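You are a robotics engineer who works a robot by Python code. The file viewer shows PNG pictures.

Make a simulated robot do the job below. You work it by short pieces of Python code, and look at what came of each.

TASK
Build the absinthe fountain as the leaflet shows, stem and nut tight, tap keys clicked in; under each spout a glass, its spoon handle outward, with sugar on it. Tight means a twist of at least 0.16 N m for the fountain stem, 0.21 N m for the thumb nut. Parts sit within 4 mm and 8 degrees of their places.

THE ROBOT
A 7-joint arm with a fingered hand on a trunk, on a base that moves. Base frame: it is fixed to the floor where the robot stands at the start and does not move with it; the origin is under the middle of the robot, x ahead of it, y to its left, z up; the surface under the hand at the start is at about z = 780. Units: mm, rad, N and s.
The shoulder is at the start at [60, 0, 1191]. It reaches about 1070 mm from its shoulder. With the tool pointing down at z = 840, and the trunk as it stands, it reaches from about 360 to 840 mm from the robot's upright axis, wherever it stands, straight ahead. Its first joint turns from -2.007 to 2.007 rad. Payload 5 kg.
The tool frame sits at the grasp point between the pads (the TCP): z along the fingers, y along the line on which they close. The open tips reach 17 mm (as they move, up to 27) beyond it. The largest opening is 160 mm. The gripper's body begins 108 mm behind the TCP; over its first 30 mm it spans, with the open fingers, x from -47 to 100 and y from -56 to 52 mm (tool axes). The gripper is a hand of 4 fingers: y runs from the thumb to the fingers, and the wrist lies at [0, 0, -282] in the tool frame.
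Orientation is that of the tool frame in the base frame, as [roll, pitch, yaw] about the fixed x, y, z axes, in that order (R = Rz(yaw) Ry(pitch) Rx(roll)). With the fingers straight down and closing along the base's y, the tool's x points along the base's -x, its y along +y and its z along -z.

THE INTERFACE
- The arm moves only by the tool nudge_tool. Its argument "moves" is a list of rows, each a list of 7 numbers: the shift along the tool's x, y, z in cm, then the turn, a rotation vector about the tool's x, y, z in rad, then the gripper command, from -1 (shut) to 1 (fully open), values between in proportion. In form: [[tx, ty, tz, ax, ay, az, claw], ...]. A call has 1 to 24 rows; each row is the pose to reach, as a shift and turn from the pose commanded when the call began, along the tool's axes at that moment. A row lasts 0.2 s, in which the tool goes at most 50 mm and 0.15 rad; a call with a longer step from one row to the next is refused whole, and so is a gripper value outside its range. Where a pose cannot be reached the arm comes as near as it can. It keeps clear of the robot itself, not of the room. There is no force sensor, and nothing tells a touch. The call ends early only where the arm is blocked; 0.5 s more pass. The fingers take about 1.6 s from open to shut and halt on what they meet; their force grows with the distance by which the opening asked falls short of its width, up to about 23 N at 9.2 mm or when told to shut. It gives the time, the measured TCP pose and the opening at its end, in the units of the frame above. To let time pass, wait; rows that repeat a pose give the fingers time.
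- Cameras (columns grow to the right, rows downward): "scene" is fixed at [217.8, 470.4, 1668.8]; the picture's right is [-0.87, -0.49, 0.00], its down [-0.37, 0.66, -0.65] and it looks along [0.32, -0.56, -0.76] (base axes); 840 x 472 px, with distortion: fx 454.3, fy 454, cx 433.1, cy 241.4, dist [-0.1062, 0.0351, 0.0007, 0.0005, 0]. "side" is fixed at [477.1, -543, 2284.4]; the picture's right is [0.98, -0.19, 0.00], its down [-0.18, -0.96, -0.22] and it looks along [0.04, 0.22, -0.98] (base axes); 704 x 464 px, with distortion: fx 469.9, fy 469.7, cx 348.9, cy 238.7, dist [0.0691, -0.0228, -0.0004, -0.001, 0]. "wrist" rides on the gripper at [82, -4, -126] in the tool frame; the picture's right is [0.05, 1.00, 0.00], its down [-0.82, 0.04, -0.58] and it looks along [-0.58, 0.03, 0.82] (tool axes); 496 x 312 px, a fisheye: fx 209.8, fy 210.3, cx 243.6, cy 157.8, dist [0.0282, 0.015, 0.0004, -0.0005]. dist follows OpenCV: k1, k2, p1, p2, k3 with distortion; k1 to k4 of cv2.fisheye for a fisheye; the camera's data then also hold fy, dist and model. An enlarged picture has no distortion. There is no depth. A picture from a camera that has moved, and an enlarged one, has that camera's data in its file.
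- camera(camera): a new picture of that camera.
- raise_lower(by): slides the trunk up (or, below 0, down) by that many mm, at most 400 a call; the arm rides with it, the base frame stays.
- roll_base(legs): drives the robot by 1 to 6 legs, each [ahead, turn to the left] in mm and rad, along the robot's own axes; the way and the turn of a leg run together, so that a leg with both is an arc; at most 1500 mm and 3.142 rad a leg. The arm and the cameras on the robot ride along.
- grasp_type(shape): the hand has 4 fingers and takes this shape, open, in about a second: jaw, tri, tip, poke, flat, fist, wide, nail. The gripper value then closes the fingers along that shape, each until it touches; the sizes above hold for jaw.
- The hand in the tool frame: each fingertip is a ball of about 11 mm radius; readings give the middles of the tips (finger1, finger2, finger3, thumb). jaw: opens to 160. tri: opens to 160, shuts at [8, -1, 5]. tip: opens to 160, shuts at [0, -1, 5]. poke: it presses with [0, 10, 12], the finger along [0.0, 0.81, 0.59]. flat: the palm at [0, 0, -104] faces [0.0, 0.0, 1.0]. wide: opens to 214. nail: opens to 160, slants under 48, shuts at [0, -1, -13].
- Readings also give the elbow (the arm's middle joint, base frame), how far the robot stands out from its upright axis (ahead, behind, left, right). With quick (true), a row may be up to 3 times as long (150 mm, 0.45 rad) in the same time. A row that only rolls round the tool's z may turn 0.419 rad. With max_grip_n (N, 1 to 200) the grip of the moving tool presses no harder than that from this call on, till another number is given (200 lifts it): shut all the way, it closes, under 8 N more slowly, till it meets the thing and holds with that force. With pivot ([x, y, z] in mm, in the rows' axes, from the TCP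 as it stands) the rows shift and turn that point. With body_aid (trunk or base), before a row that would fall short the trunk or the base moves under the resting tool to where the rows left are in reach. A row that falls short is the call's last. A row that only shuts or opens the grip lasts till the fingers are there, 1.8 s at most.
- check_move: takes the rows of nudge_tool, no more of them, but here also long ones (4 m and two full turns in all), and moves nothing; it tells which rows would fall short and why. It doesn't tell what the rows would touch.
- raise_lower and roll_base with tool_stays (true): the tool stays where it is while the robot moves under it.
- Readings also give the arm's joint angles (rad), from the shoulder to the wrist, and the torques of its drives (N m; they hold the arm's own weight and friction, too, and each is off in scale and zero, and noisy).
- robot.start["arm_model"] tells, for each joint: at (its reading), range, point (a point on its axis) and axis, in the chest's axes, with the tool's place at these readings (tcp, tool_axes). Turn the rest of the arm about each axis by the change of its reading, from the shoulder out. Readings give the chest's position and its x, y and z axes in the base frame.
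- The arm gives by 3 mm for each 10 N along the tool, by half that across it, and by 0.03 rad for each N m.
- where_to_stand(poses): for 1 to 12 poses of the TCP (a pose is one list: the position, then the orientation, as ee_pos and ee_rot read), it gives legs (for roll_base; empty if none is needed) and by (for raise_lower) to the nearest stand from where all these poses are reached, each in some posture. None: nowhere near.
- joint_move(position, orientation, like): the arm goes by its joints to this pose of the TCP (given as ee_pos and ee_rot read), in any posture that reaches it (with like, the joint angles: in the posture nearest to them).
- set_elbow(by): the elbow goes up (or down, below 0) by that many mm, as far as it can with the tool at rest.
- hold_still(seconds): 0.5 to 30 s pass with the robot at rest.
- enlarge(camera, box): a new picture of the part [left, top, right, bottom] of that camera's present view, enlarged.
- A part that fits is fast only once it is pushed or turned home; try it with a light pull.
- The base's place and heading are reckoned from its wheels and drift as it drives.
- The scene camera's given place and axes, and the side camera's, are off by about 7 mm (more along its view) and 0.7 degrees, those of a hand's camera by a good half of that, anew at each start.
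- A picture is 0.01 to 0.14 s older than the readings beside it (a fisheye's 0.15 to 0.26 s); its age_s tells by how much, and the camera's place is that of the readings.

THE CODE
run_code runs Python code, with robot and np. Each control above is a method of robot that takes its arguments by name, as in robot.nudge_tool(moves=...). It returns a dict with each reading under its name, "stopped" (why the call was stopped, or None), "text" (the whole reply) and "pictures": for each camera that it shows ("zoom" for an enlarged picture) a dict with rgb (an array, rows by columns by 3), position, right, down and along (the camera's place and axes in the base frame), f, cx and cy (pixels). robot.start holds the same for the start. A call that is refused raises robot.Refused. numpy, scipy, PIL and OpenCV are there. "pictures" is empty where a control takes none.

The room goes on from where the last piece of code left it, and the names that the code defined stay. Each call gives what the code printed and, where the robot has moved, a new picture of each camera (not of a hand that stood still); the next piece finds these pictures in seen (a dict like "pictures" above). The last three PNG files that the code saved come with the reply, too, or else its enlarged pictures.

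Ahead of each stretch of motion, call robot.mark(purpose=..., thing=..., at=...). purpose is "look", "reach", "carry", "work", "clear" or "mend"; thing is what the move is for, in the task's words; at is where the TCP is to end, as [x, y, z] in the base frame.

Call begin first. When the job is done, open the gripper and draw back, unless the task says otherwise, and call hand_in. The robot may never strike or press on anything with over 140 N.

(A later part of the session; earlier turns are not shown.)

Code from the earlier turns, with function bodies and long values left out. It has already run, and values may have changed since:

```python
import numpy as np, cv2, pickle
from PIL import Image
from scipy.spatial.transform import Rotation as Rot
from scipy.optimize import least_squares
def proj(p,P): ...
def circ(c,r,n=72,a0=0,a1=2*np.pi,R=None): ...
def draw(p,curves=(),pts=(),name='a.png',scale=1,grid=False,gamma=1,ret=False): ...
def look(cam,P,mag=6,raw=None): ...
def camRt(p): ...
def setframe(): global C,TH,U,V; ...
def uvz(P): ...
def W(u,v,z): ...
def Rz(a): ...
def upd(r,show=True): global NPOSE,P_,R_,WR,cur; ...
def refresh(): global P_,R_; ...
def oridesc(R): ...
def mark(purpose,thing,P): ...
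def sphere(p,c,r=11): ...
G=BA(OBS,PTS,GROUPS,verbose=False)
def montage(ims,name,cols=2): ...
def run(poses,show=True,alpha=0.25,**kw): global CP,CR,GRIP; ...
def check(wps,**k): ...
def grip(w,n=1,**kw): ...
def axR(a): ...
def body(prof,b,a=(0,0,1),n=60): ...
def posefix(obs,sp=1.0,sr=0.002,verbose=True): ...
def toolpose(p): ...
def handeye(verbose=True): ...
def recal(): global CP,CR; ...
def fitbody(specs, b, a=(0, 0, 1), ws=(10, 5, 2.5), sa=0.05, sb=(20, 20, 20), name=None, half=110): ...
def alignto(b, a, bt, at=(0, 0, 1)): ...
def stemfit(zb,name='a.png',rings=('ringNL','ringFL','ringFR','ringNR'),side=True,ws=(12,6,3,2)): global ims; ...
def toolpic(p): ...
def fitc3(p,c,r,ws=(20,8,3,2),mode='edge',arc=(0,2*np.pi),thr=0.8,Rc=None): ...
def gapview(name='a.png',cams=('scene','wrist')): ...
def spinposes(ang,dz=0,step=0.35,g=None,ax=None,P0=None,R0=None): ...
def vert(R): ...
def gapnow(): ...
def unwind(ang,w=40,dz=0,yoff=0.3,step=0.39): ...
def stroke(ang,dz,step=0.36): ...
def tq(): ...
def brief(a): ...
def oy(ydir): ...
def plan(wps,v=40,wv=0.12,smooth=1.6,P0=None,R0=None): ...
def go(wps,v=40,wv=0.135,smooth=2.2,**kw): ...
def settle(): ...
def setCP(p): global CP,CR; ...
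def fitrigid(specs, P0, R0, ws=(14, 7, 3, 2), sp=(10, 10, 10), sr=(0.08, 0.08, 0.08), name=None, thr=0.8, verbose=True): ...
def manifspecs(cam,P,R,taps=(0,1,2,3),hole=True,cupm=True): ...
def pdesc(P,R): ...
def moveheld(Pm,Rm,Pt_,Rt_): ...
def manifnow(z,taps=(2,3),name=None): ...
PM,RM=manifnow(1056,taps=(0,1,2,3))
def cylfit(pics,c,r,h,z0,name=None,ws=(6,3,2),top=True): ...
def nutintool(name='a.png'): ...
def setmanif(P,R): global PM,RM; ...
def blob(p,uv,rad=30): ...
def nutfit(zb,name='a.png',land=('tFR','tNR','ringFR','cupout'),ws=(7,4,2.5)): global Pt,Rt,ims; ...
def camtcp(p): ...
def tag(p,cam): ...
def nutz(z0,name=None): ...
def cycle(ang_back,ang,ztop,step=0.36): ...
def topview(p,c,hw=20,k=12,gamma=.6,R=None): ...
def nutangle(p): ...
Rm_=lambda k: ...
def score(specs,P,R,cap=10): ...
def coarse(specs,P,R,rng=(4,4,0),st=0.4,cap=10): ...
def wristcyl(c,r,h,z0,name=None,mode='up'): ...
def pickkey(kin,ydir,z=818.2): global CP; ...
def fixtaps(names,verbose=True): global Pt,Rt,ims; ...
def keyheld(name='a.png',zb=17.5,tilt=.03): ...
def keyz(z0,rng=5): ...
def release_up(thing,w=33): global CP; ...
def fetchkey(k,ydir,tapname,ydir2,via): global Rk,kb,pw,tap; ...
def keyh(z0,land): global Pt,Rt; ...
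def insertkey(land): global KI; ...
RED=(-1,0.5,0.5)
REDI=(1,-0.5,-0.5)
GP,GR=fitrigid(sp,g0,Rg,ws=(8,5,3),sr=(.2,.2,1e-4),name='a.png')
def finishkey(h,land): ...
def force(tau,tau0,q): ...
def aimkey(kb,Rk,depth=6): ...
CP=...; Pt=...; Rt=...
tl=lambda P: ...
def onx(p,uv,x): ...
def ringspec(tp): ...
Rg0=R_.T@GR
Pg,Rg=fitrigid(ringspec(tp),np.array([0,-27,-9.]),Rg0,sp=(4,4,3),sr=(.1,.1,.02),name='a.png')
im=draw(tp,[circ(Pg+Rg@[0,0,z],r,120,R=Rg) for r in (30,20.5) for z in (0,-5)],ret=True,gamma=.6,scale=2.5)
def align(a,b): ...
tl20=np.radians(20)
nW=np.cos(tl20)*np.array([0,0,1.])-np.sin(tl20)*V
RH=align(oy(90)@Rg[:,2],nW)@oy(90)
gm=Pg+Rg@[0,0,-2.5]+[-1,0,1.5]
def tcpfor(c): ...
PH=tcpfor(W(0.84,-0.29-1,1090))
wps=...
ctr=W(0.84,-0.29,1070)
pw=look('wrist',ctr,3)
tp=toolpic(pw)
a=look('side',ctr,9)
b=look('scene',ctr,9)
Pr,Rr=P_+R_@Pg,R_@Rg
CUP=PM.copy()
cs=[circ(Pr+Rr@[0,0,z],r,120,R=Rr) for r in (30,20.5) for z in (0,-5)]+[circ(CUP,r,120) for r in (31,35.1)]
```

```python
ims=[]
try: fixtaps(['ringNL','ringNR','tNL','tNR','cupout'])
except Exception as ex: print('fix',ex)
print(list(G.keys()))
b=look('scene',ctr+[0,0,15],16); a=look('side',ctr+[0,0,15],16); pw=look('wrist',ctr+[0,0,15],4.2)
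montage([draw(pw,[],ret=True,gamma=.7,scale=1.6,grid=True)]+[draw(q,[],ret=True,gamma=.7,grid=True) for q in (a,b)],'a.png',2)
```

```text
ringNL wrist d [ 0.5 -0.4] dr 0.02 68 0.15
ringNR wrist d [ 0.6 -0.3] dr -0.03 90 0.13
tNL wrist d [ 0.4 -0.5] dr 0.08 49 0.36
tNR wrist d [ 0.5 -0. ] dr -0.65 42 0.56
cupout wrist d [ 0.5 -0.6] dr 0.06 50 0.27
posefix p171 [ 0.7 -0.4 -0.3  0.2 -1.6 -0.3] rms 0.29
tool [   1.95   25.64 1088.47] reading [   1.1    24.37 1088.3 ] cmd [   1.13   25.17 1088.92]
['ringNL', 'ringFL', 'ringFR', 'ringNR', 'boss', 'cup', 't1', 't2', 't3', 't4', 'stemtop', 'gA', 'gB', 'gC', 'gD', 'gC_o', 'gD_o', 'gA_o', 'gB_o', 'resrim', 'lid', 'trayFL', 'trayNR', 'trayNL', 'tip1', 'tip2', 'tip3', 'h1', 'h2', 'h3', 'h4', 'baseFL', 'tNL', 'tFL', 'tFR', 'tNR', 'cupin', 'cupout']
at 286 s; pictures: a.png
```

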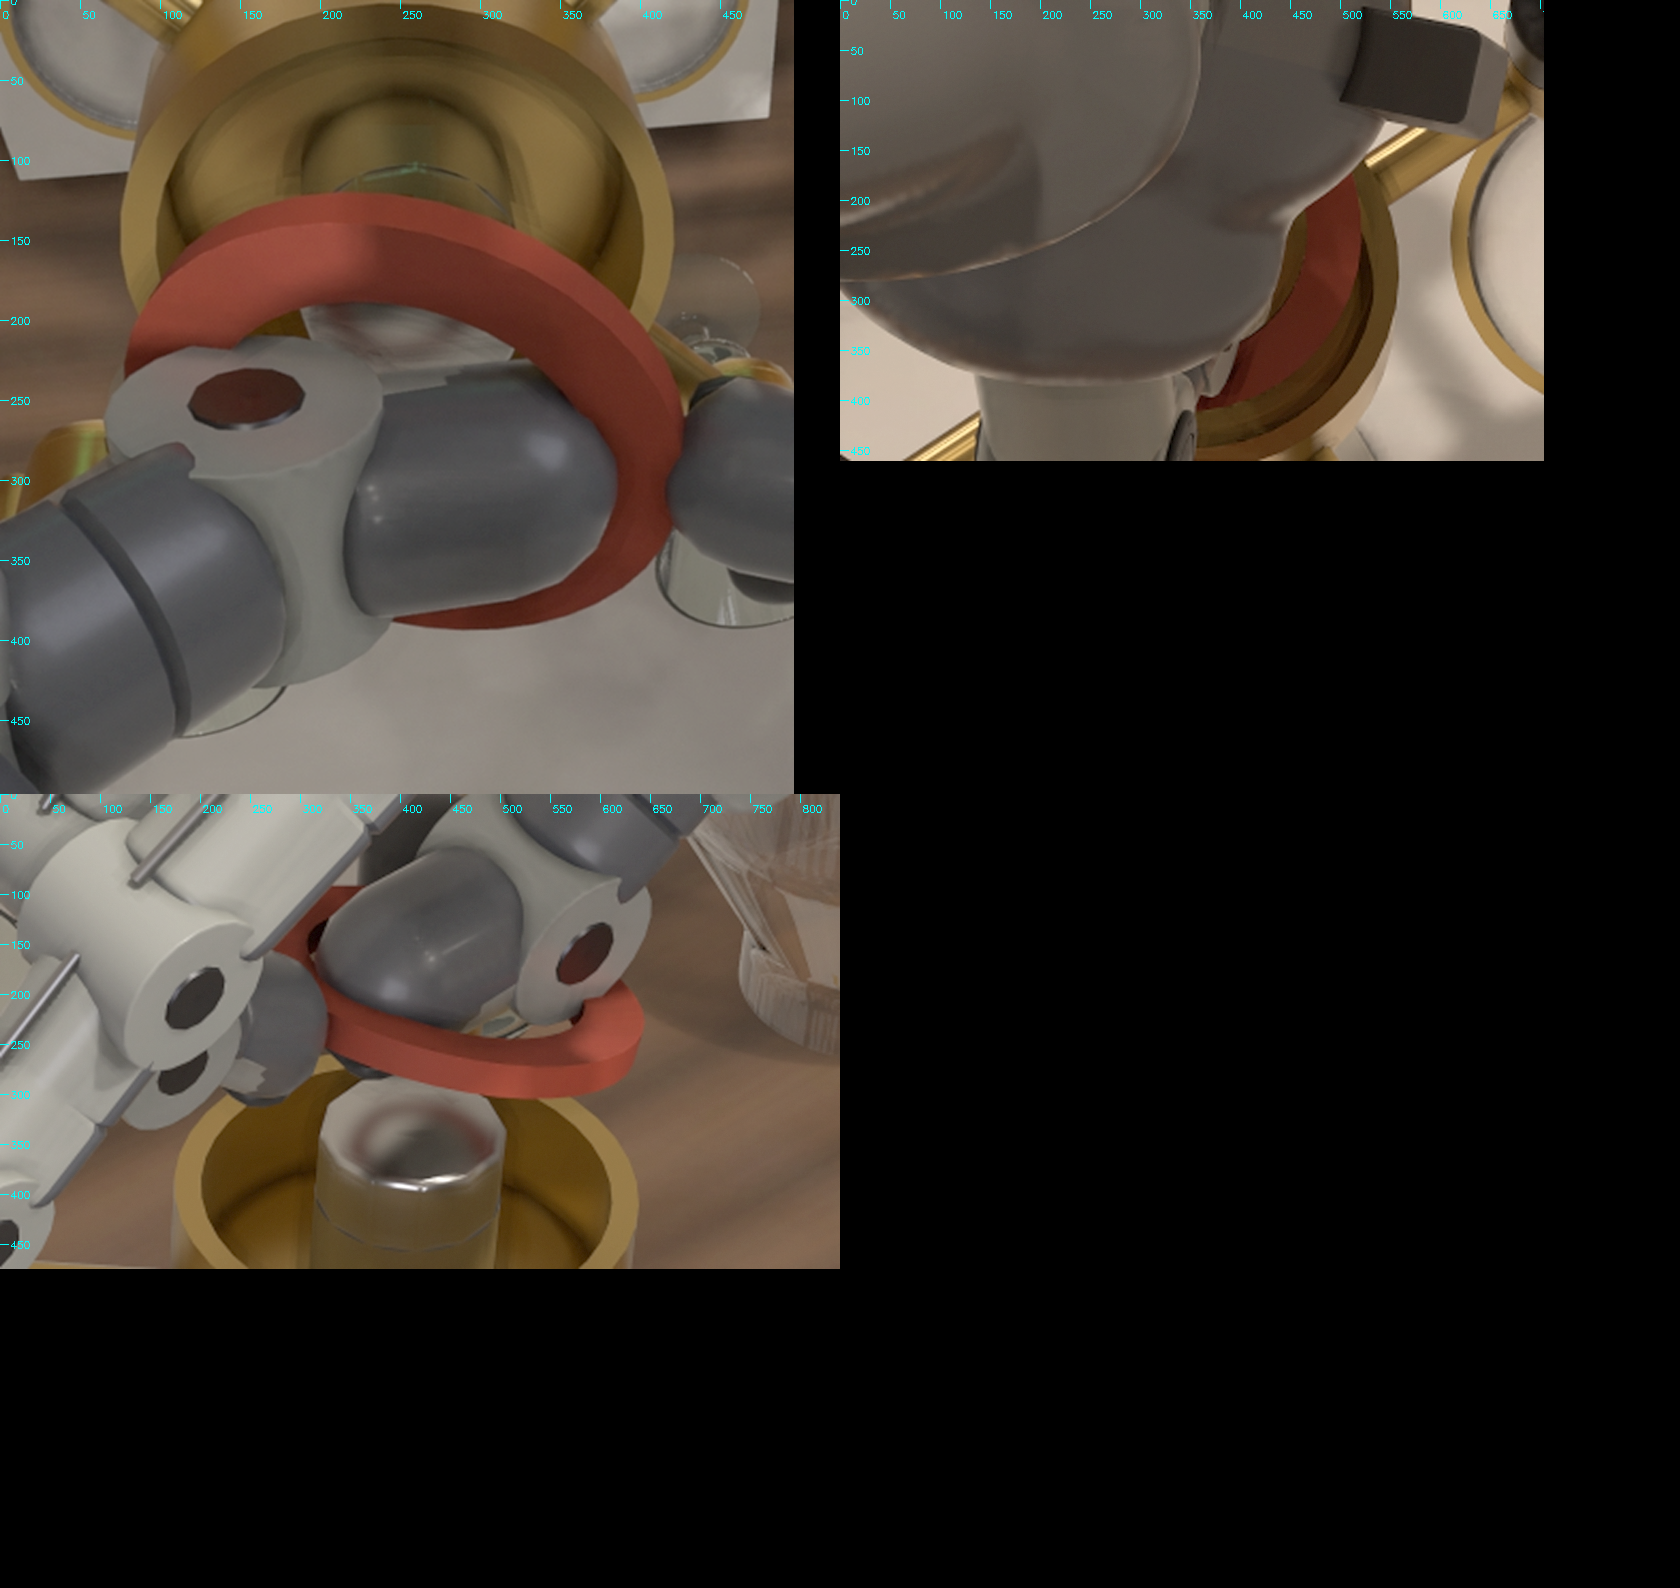

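```python
import cv2
from scipy.spatial import cKDTree
def redpts(p,thr=0.46):
    im=cv2.GaussianBlur(p['rgb'].astype(np.float32),(0,0),0.8); r,g,bl=im[...,0],im[...,1],im[...,2]
    m=((g/(r+1e-3)<thr+0.06)&(r>25)&(bl/(g+1e-3)>0.55)).astype(np.uint8)
    m=cv2.morphologyEx(m,cv2.MORPH_OPEN,np.ones((5,5),np.uint8))
    cs,_=cv2.findContours(m,cv2.RETR_LIST,cv2.CHAIN_APPROX_NONE)
    return np.concatenate([c[:,0] for c in cs if len(c)>60]).astype(float),m
def fitring(pics,P0,R0,name='a.png',rr=(30,20.5),th=5):
    E=[redpts(p)[0][::2] for p in pics]
    pxmm=[p['f']/np.linalg.norm(camRt(p)[1]-P0) for p in pics]
    pose=lambda x:(P0+x[:3],Rot.from_rotvec(R0@[x[3],x[4],0]).as_matrix()@R0)
    def res(x):
        P,R=pose(x); o=[]
        for p,e,s in zip(pics,E,pxmm):
            uv=np.concatenate([proj(p,circ(P+R@[0,0,z],r,900,R=R)) for r in rr for z in (0,-th)])
            o.append(cKDTree(uv).query(e)[0]/s)
        return np.concatenate(o)
    x=np.zeros(5)
    for fs in (1.5,.7,.3,.15): x=least_squares(res,x,loss='cauchy',f_scale=fs,x_scale=[1,1,1,.03,.03],diff_step=None,jac='3-point').x
    P,R=pose(x); e=res(x); print('inl',(e<.25).mean().round(2),'mid',uvz(P+R@[0,0,-th/2]).round(2),'n',(Rz(-TH)@R[:,2]).round(3))
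    if name: montage([draw(q,[circ(P+R@[0,0,z],r,120,R=R) for r in rr for z in (0,-th)],ret=True,gamma=.7,scale=1.6 if q['cam']=='wrist' else 1) for q in pics],name,2)
    return P,R
Pr,Rr=fitring([pw,b,a],Pt+Rt@Pg+[0,0,1],align([0,0,1],[0,0,1])@Rot.from_rotvec(V*0.08).as_matrix()@Rt@Rg)
Image.fromarray(np.hstack([cv2.resize(redpts(q)[1]*255,(500,400)) for q in (pw,b,a)])).save('b.png')
```

```text
inl 0.43 mid [  -1.09   -2.08 1092.54] n [ 0.044 -0.297  0.954]
at 286 s; pictures: a.png, b.png
```

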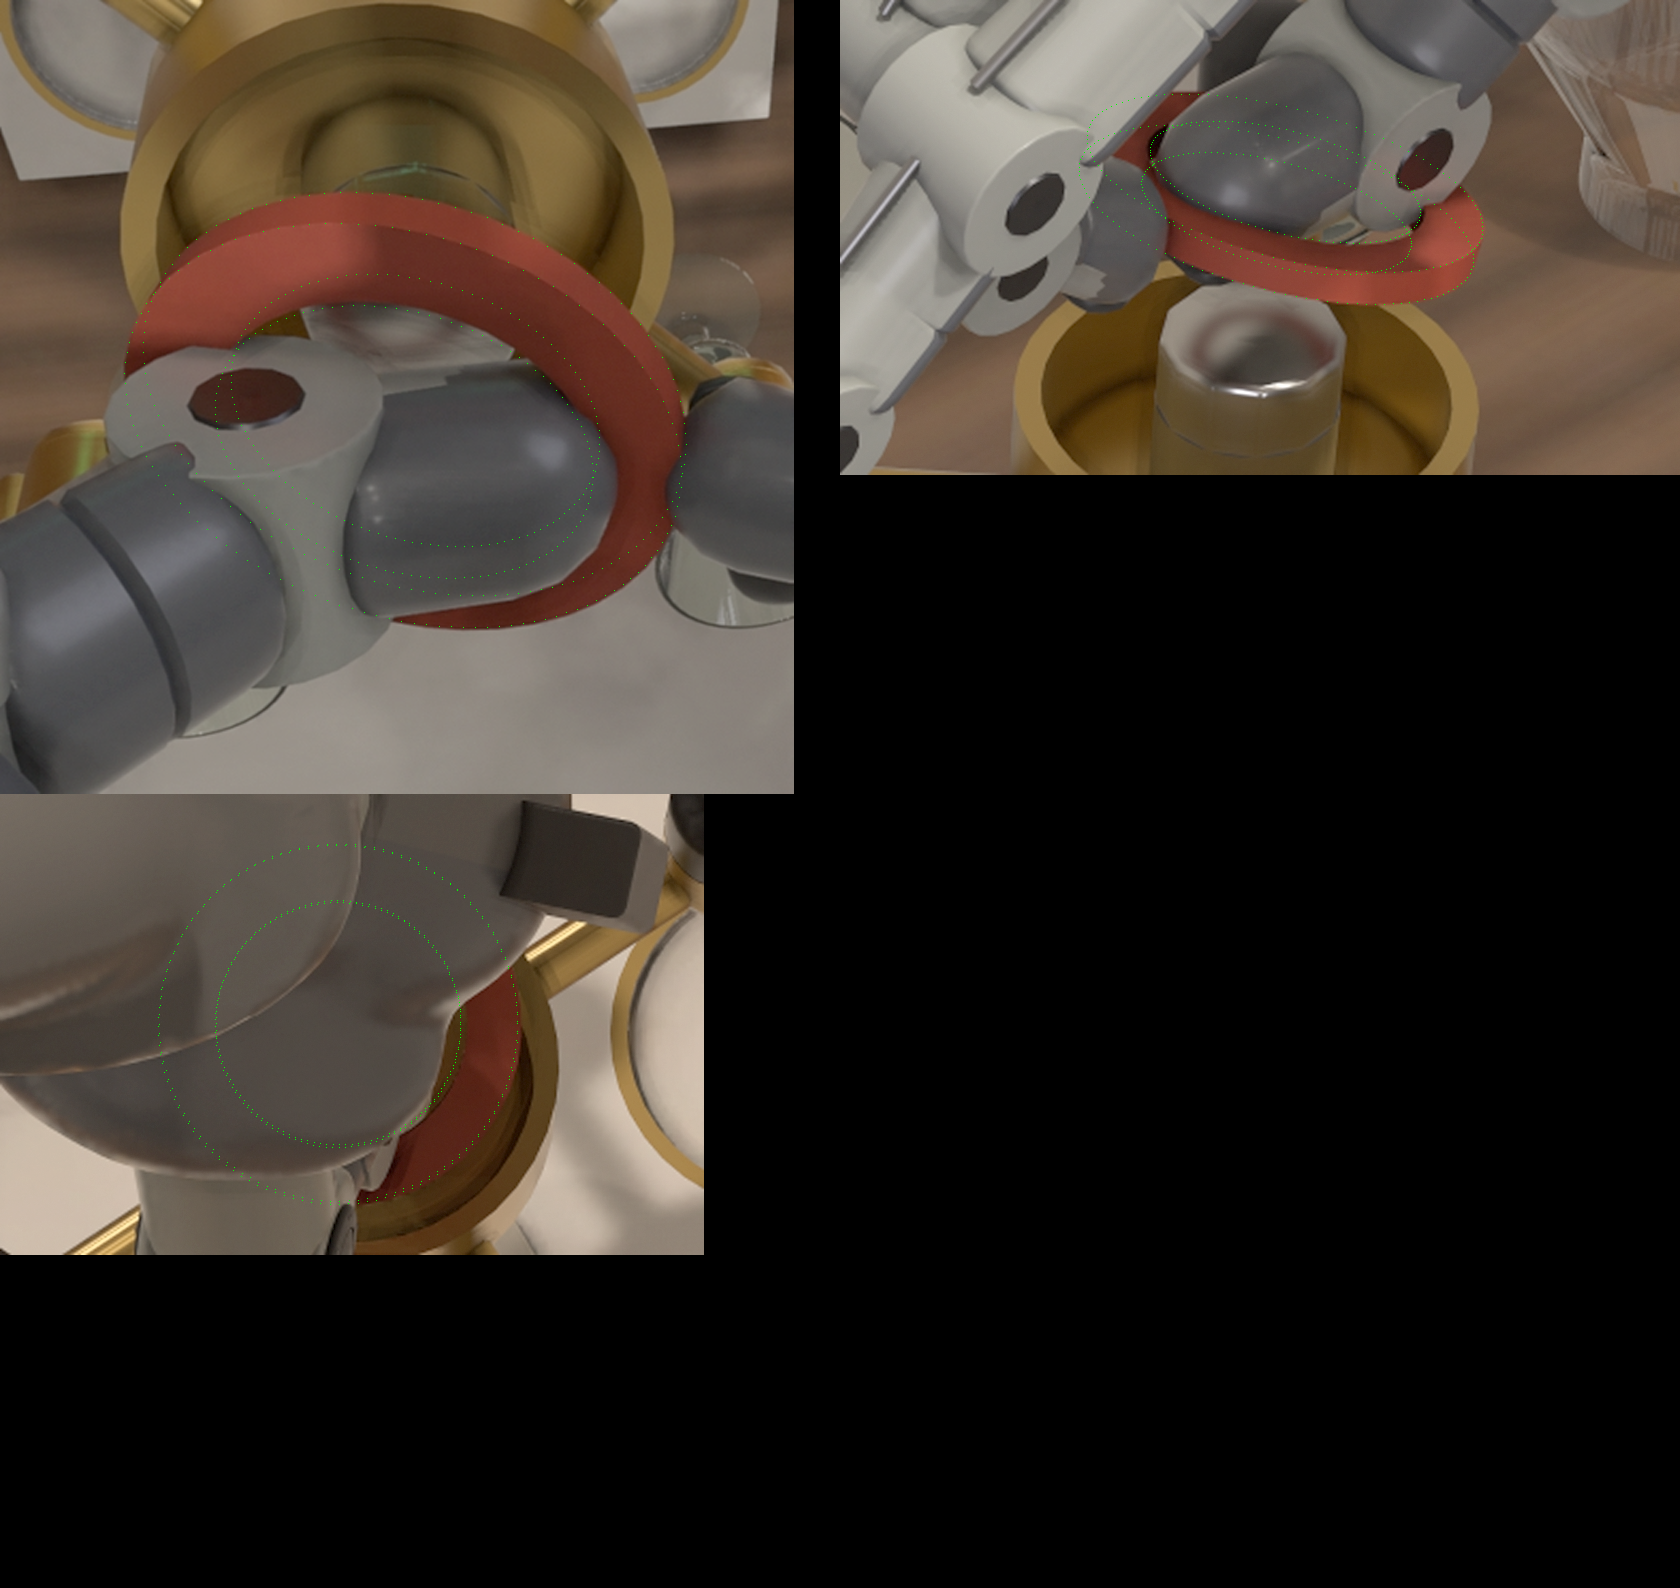

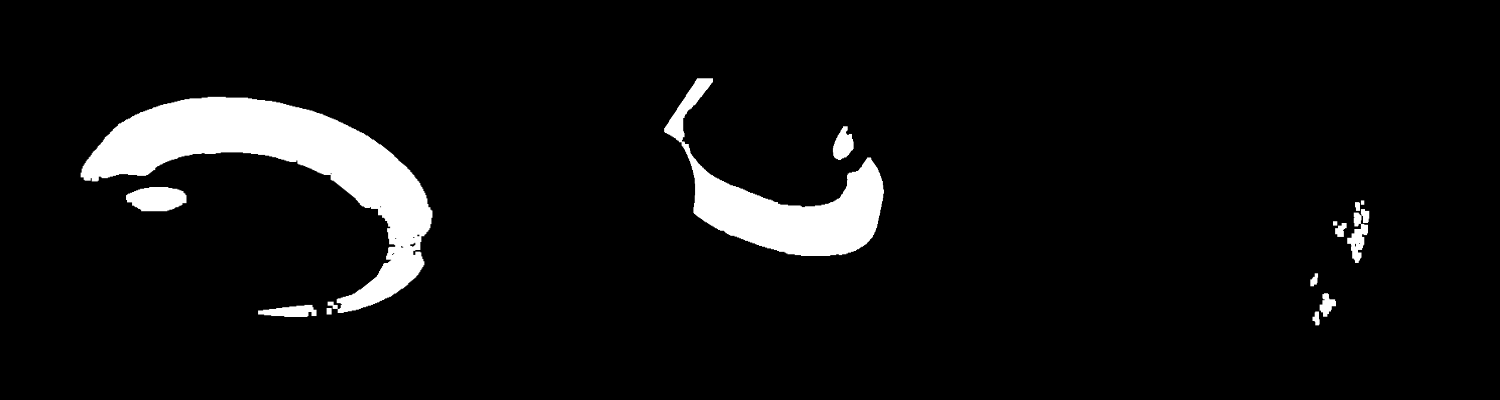

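```python
mid=Pr+Rr@[0,0,-2.5]+0.2*U
Rtar=align(Rr[:,2],nW)@Rr
Pn,Rn=moveheld(mid,Rr,W(0.84,-1.0,1077.3),Rtar)
dR=Rtar@Rr.T
for nm,q in dict(nailc=(8,-11,1),nailm=(0,-11,1),link=(0,-25,-4),knuckle=(0,-41,-10)).items(): print(nm,uvz(W(0.84,-1.0,1077.3)+dR@(Pt+Rt@np.array(q,float)-mid)).round(1))
go([(Pn,Rn,None,5)],alpha=0)
settle()
def ringnow(P0,R0):
    global ims,pw,a,b
    fixtaps(['ringNL','ringNR','tNL','tNR','cupout'])
    b=look('scene',ctr+[0,0,3],16); a=look('side',ctr+[0,0,3],16); pw=look('wrist',ctr+[0,0,3],4.2)
    return fitring([pw,b],P0,R0) if not (fitring.__defaults__ is None) else None
Pr,Rr=ringnow(W(0.84,-1.0,1077.3)+2.5*nW,Rtar)
montage([draw(q,[circ(Pr+Rr@[0,0,z],r,120,R=Rr) for r in (30,20.5) for z in (0,-5)]+[circ(CUP,31,120)],ret=True,gamma=.7,scale=1.6 if q['cam']=='wrist' else 1) for q in (pw,b,a)],'a.png',2)
```

```text
nailc [  -3.9   17.1 1069.7]
nailm [   3.9   16.4 1071.1]
link [   2.4    1.7 1072.4]
knuckle [   0.6  -15.2 1074.3]
t 287.4 stop None uvz [   3.3   26.1 1075.2] ori z=[ 0.183  0.232 -0.955] ydir=87.6 yz=0.243 w 3.9 
  q [1.176, 0.7, 1.707, 2.288, -0.942, 0.967, -1.175] tau [-1.22, -8.4, 5.91, -9.41, 0.07, -0.43, -0.09]
  cmd [   3.4   26.3 1075.1] err [-0.1 -0.2  0.1] [0.002 0.002 0.003] rows 6 tips [0.0, 10.9, -11.1] [0.0, -15.5, -14.5]
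ringNL not in view
ringNR wrist d [-0.6 -0.6] dr -0.02 90 0.15
tNL wrist d [-0.6 -1.1] dr -0.05 50 0.28
tNR wrist d [-0.4 -1. ] dr -0.08 54 0.41
cupout wrist d [-0.5 -1. ] dr 0.01 55 0.28
posefix p173 [ 1.5 -0.4  0.  -2.3 -2.  -0.3] rms 0.31
tool [   4.73   26.63 1074.51] reading [   3.     26.09 1075.2 ] cmd [   3.39   26.35 1075.07]
inl 0.51 mid [   1.14   -1.31 1077.03] n [ 0.004 -0.343  0.939]
at 288 s; pictures: scene, wrist, side, a.png
```

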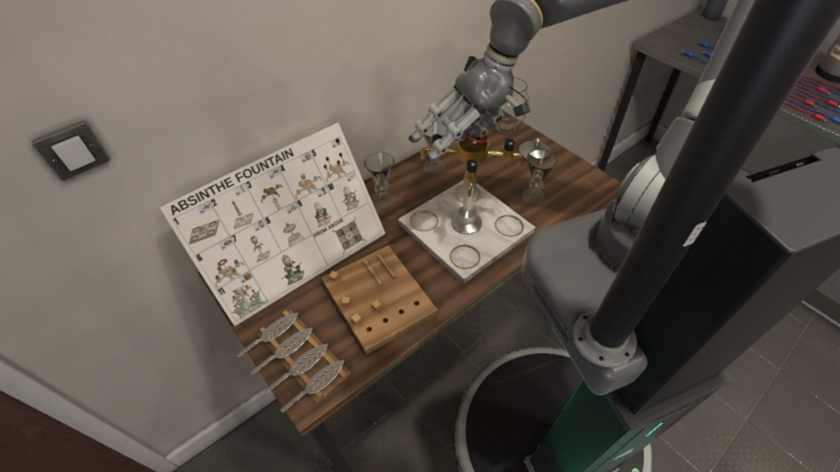

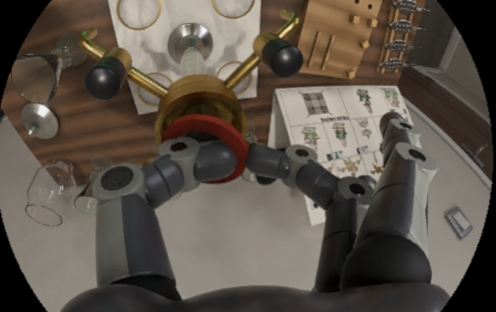

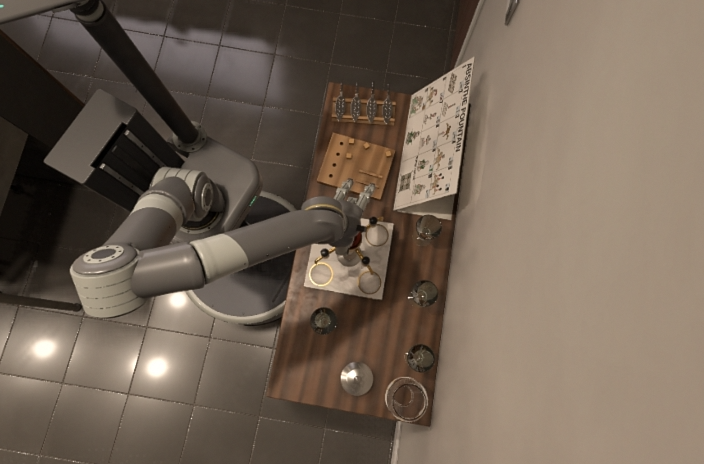

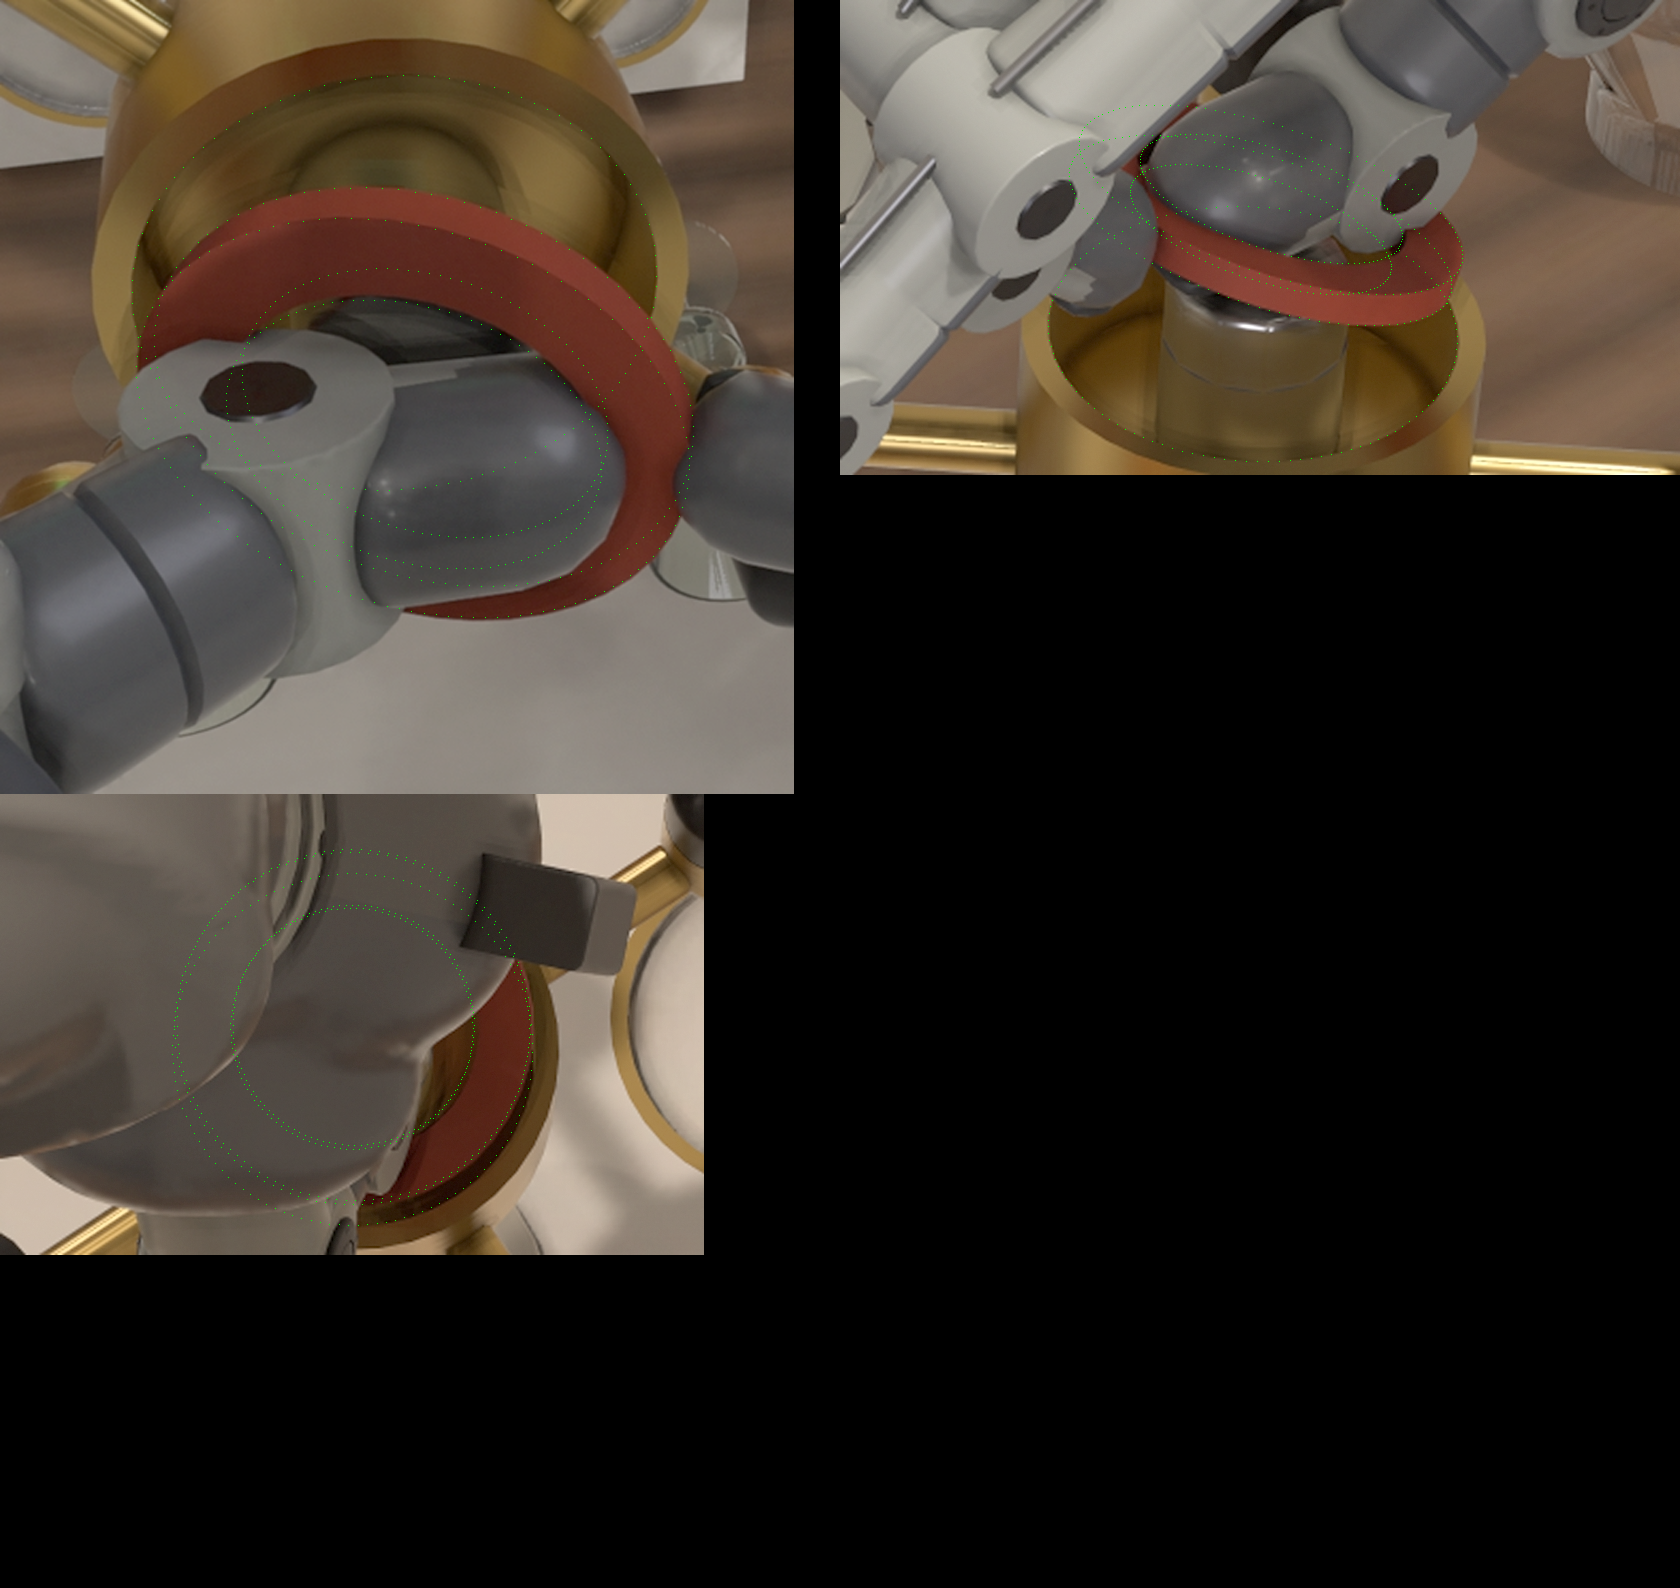

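```python
mark('clear','red gasket',CP)
grip(20,max_grip_n=200); settle()
b=look('scene',CUP,16); a=look('side',CUP,16); pw=look('wrist',CUP,4.2)
montage([draw(q,[circ(CUP-[0,0,13],r,120) for r in (30,20.5)],ret=True,gamma=.7,scale=1.6 if q['cam']=='wrist' else 1) for q in (pw,b,a)],'a.png',2)
```

```text
t 289.4 stop None uvz [   3.1   26.2 1075.4] ori z=[ 0.183  0.232 -0.955] ydir=87.6 yz=0.243 w 19.0 
  q [1.176, 0.7, 1.709, 2.288, -0.942, 0.967, -1.175] tau [-1.68, -8.02, 5.48, -10.18, 0.0, -0.52, -0.03]
  cmd [   3.4   26.3 1075.1] err [-0.3 -0.1  0.3] [0.002 0.002 0.003] rows 1 tips [0.4, 19.7, -11.1] [0.4, -23.4, -14.1]
at 290 s; pictures: scene, wrist, side, a.png
```

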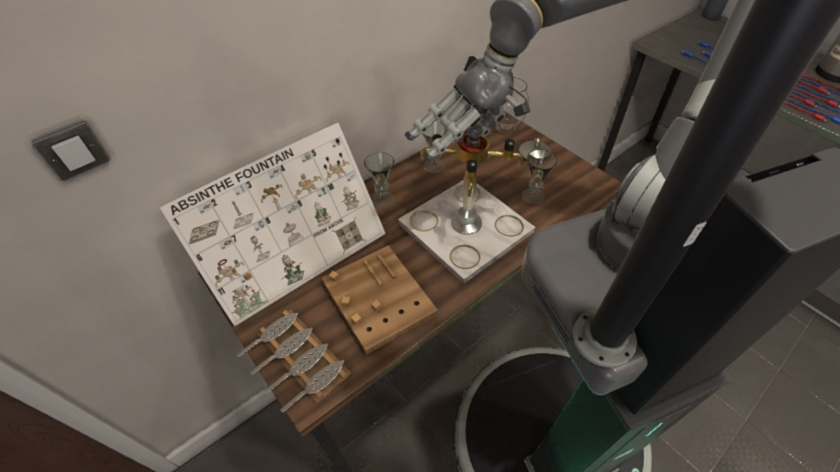

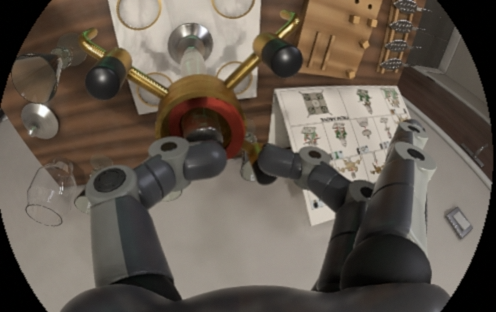

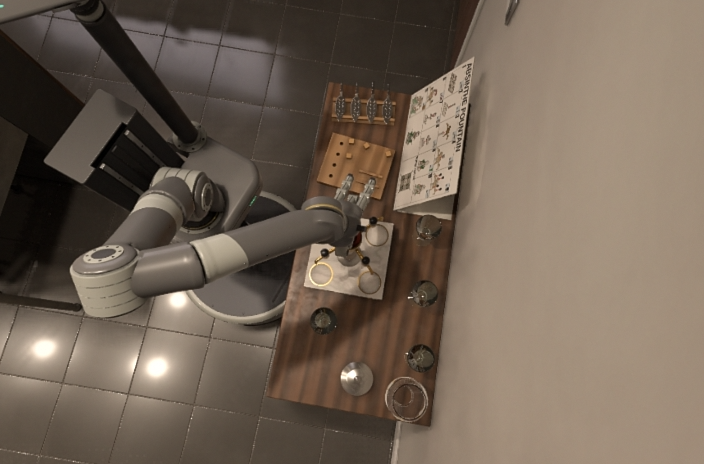

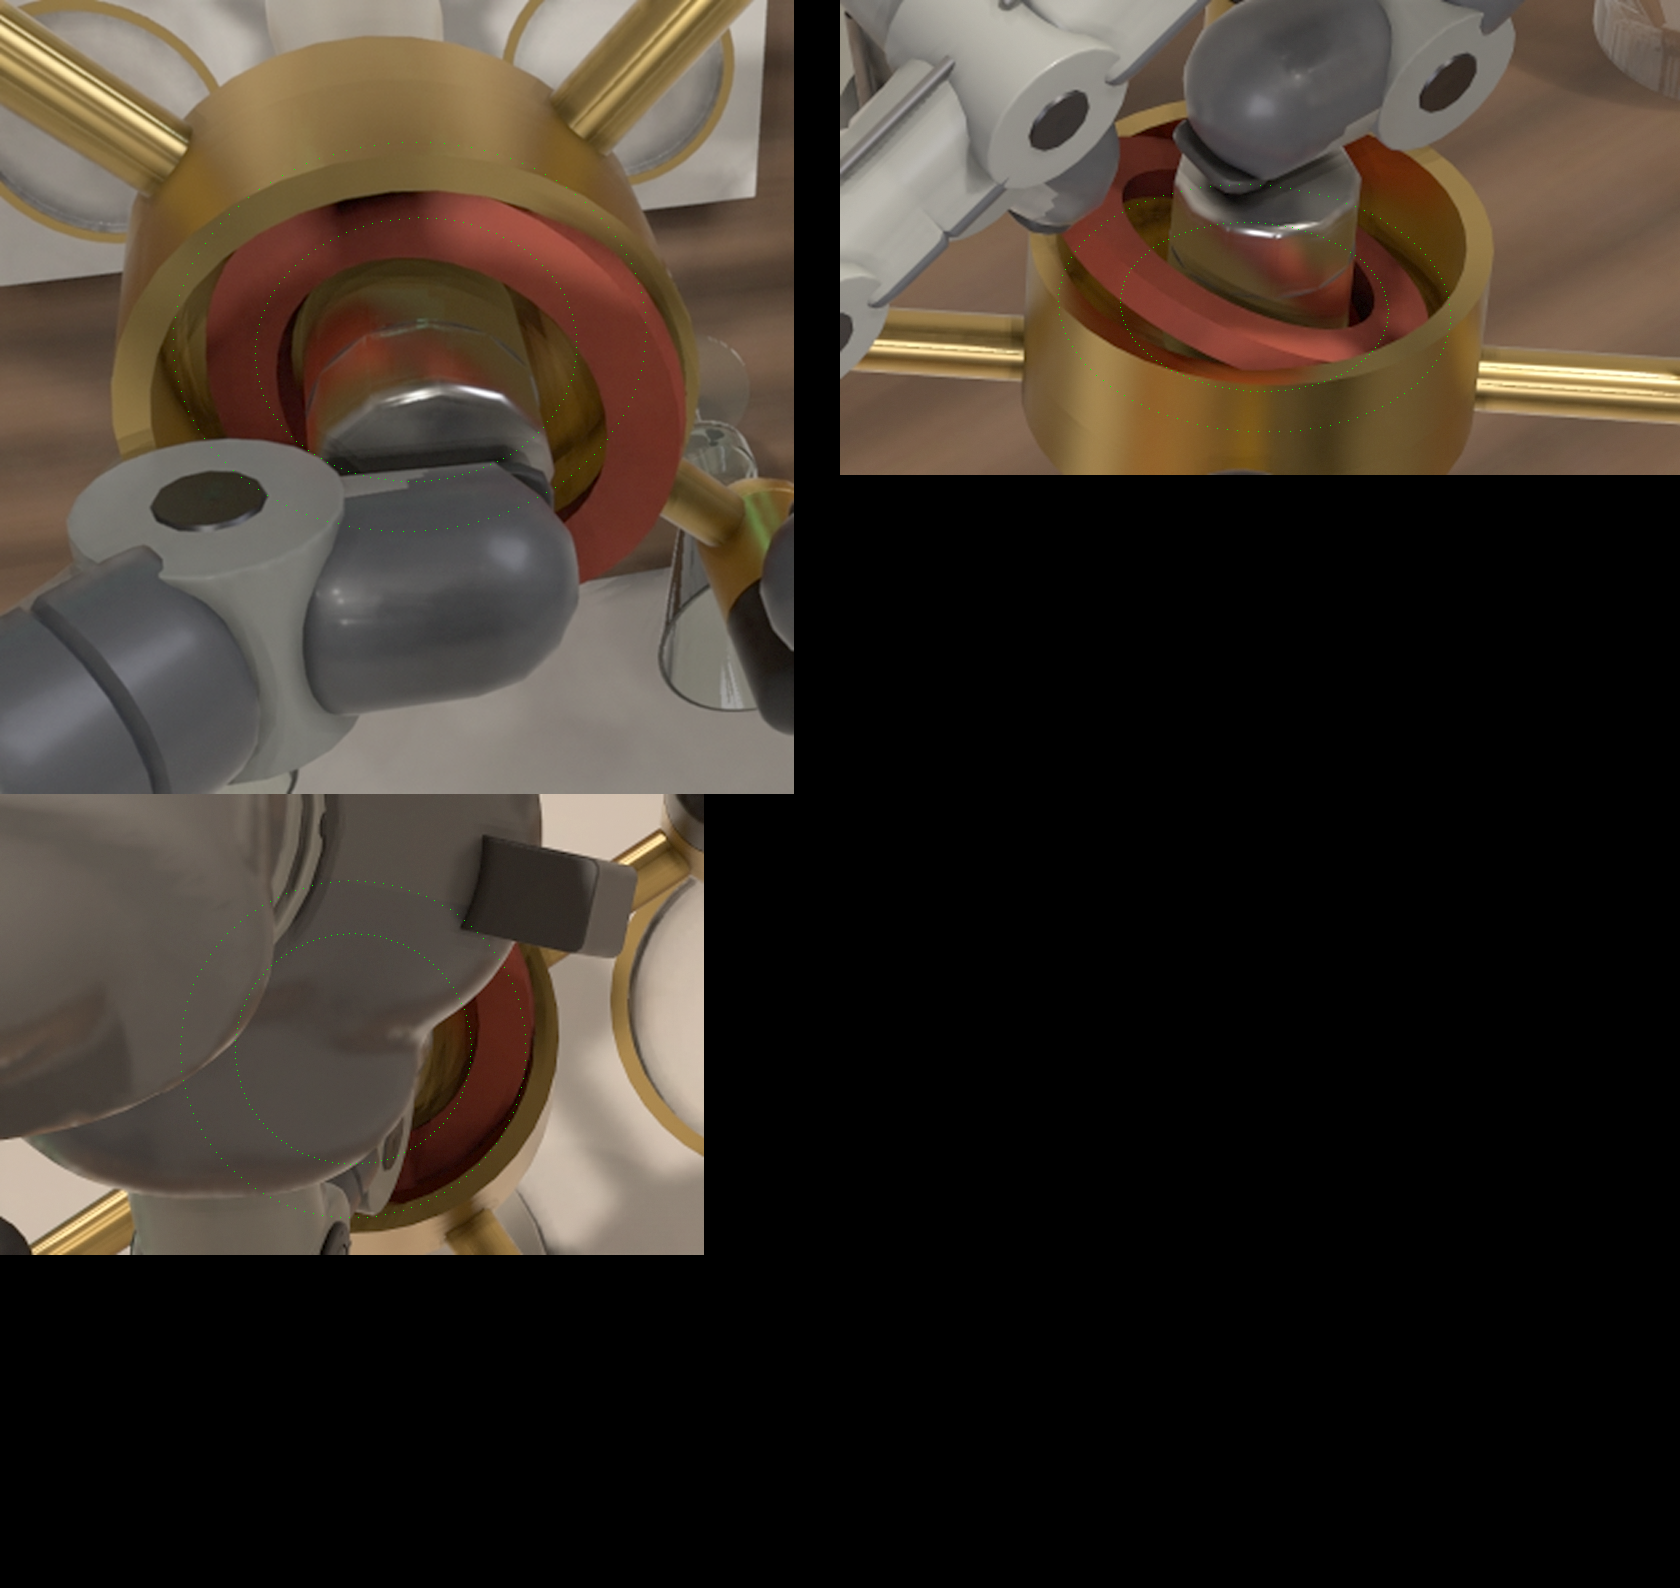

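```python
fixtaps(['ringNL','ringNR','tNL','tNR','cupout'])
pw=look('wrist',CUP,4.2)
n0=np.cos(.31)*np.array([0,0,1.])-np.sin(.31)*V
Pr,Rr=fitring([pw,b],W(0.84,2.5,1049.5)+2.5*n0,align([0,0,1],n0))
pts=circ(Pr+Rr@[0,0,-5],30,72,R=Rr); rr=np.linalg.norm((pts-CUP)[:,:2],axis=1)
for p,r in zip(pts[::3],rr[::3]): print(uvz(p).round(1),r.round(1))
montage([draw(q,[circ(Pr+Rr@[0,0,z],r,120,R=Rr) for r in (30,20.5) for z in (0,-5)]+[circ(CUP,31,120)],ret=True,gamma=.7,scale=1.6 if q['cam']=='wrist' else 1) for q in (pw,b,a)],'a.png',2)
```

```text
ringNL not in view
ringNR wrist d [-0.5 -0.7] dr -0.02 90 0.12
tNL wrist d [-0.5 -1.2] dr -0.04 51 0.31
tNR wrist d [-0.3 -0.9] dr -0.25 43 0.46
cupout wrist d [-0.5 -1. ] dr -0.09 48 0.39
posefix p175 [ 1.4 -0.4 -0.1 -2.1 -1.6 -0.3] rms 0.38
tool [   4.62   26.65 1074.87] reading [   2.97   26.18 1075.4 ] cmd [   3.39   26.35 1075.07]
inl 0.35 mid [   0.44    3.39 1052.82] n [-0.111 -0.396  0.911]
[  28.6   12.9 1057.6] 30.7
[  24.9   19.4 1060. ] 31.1
[  19.6   24.9 1061.7] 31.4
[  12.9   28.9 1062.7] 31.6
[   5.5   31.3 1062.8] 32.0
[  -2.3   31.9 1062.1] 32.3
[  -9.9   30.6 1060.6] 32.7
[ -16.7   27.5 1058.5] 32.8
[ -22.4   22.8 1055.7] 32.7
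[ -26.5   16.9 1052.7] 32.3
[ -28.7   10.1 1049.4] 31.3
[ -28.9    2.9 1046.3] 30.0
[ -27.1   -4.2 1043.4] 28.3
[ -23.5  -10.6 1041.1] 26.4
[ -18.1  -16.1 1039.3] 24.7
[ -11.5  -20.2 1038.4] 23.4
[  -4.   -22.6 1038.2] 22.8
[   3.7  -23.1 1038.9] 23.0
[  11.3  -21.8 1040.4] 23.9
[  18.2  -18.7 1042.6] 25.3
[  23.8  -14.  1045.3] 26.8
[  27.9   -8.1 1048.4] 28.2
[  30.2   -1.3 1051.6] 29.3
[  30.4    5.9 1054.8] 30.2
at 290 s; pictures: a.png
```

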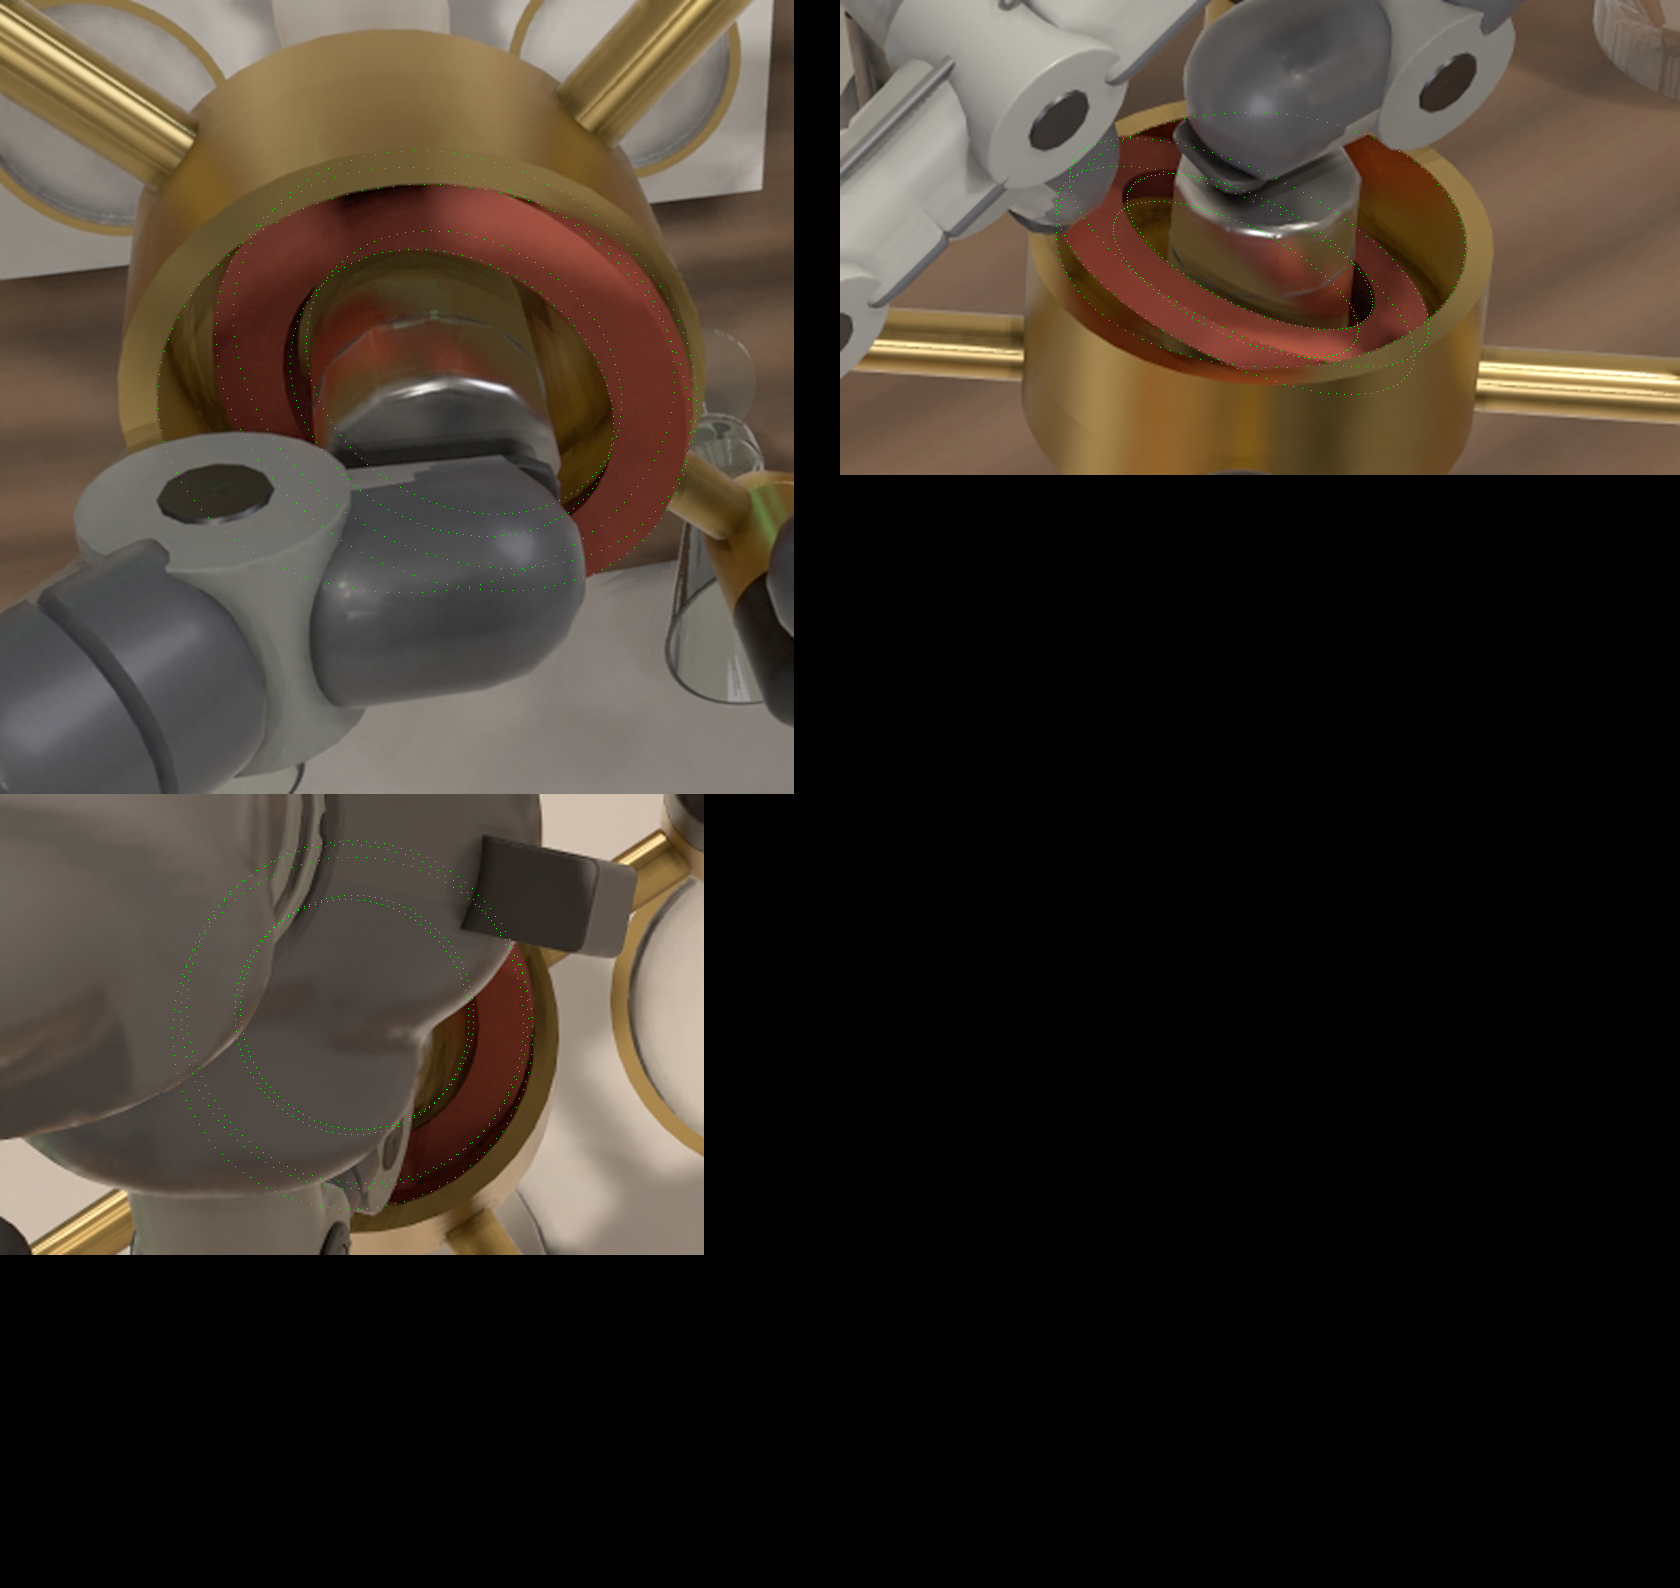

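```python
mark('mend','red gasket',W(0.5,0.3,1059.5))
go([(CP+[0,0,4]-3*V,None,30,6),(W(0,9.5,1074),oy(88),46,6)])
settle(); print(cur['width'],cur['fingertips'])
fixtaps(['ringNL','ringNR','tNL','tNR','cupout'])
for i in (1,3): print(uvz(Pt+Rt@np.array(cur['fingertips'][i])).round(1))
b=look('scene',CUP+[0,0,10],12); pw=look('wrist',CUP+[0,0,10],3.2)
montage([draw(q,[circ(Pr+Rr@[0,0,z],r,120,R=Rr) for r in (30,20.5) for z in (0,)],ret=True,gamma=.7,scale=1.6 if q['cam']=='wrist' else 1) for q in (pw,b)],'a.png',2)
```

```text
t 291.4 stop None uvz [   0.8    8.9 1073.7] ori z=[ 0.001  0.004 -1.   ] ydir=88.2 yz=0.004 w 47.0 
  q [0.915, 0.553, 1.52, 2.149, -0.988, 1.248, -1.278] tau [-1.82, -9.38, 4.66, -11.11, -0.12, 0.06, -0.18]
  cmd [  -0.     9.5 1074. ] err [ 0.8 -0.6 -0.3] [ 0.004 -0.001  0.003] rows 6 tips [0.1, 33.3, -12.9] [0.0, -34.4, -13.6]
47.0 [[29.9, 123.2, -13.6], [0.1, 33.3, -12.9], [-30.2, 122.0, -12.2], [0.0, -34.4, -13.6]]
ringNL wrist d [ 0.4 -0.7] dr 0.01 89 0.2
ringNR wrist d [ 0.5 -0.7] dr -0.02 90 0.15
tNL wrist d [ 0.1 -0.8] dr 0.04 44 0.35
tNR wrist d [ 0.4 -1.1] dr 0.08 50 0.33
cupout wrist d [ 0.3 -0.9] dr 0.08 67 0.27
posefix p177 [ 1.  -0.4 -0.1  0.5 -1.7  0.5] rms 0.36
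tool [   0.45    8.95 1073.24] reading [   0.58    9.33 1073.8 ] cmd [   0.19    9.34 1073.93]
[   1.4   42.2 1086.2]
[  -0.6  -25.5 1086.8]
at 292 s; pictures: scene, wrist, side, a.png
```

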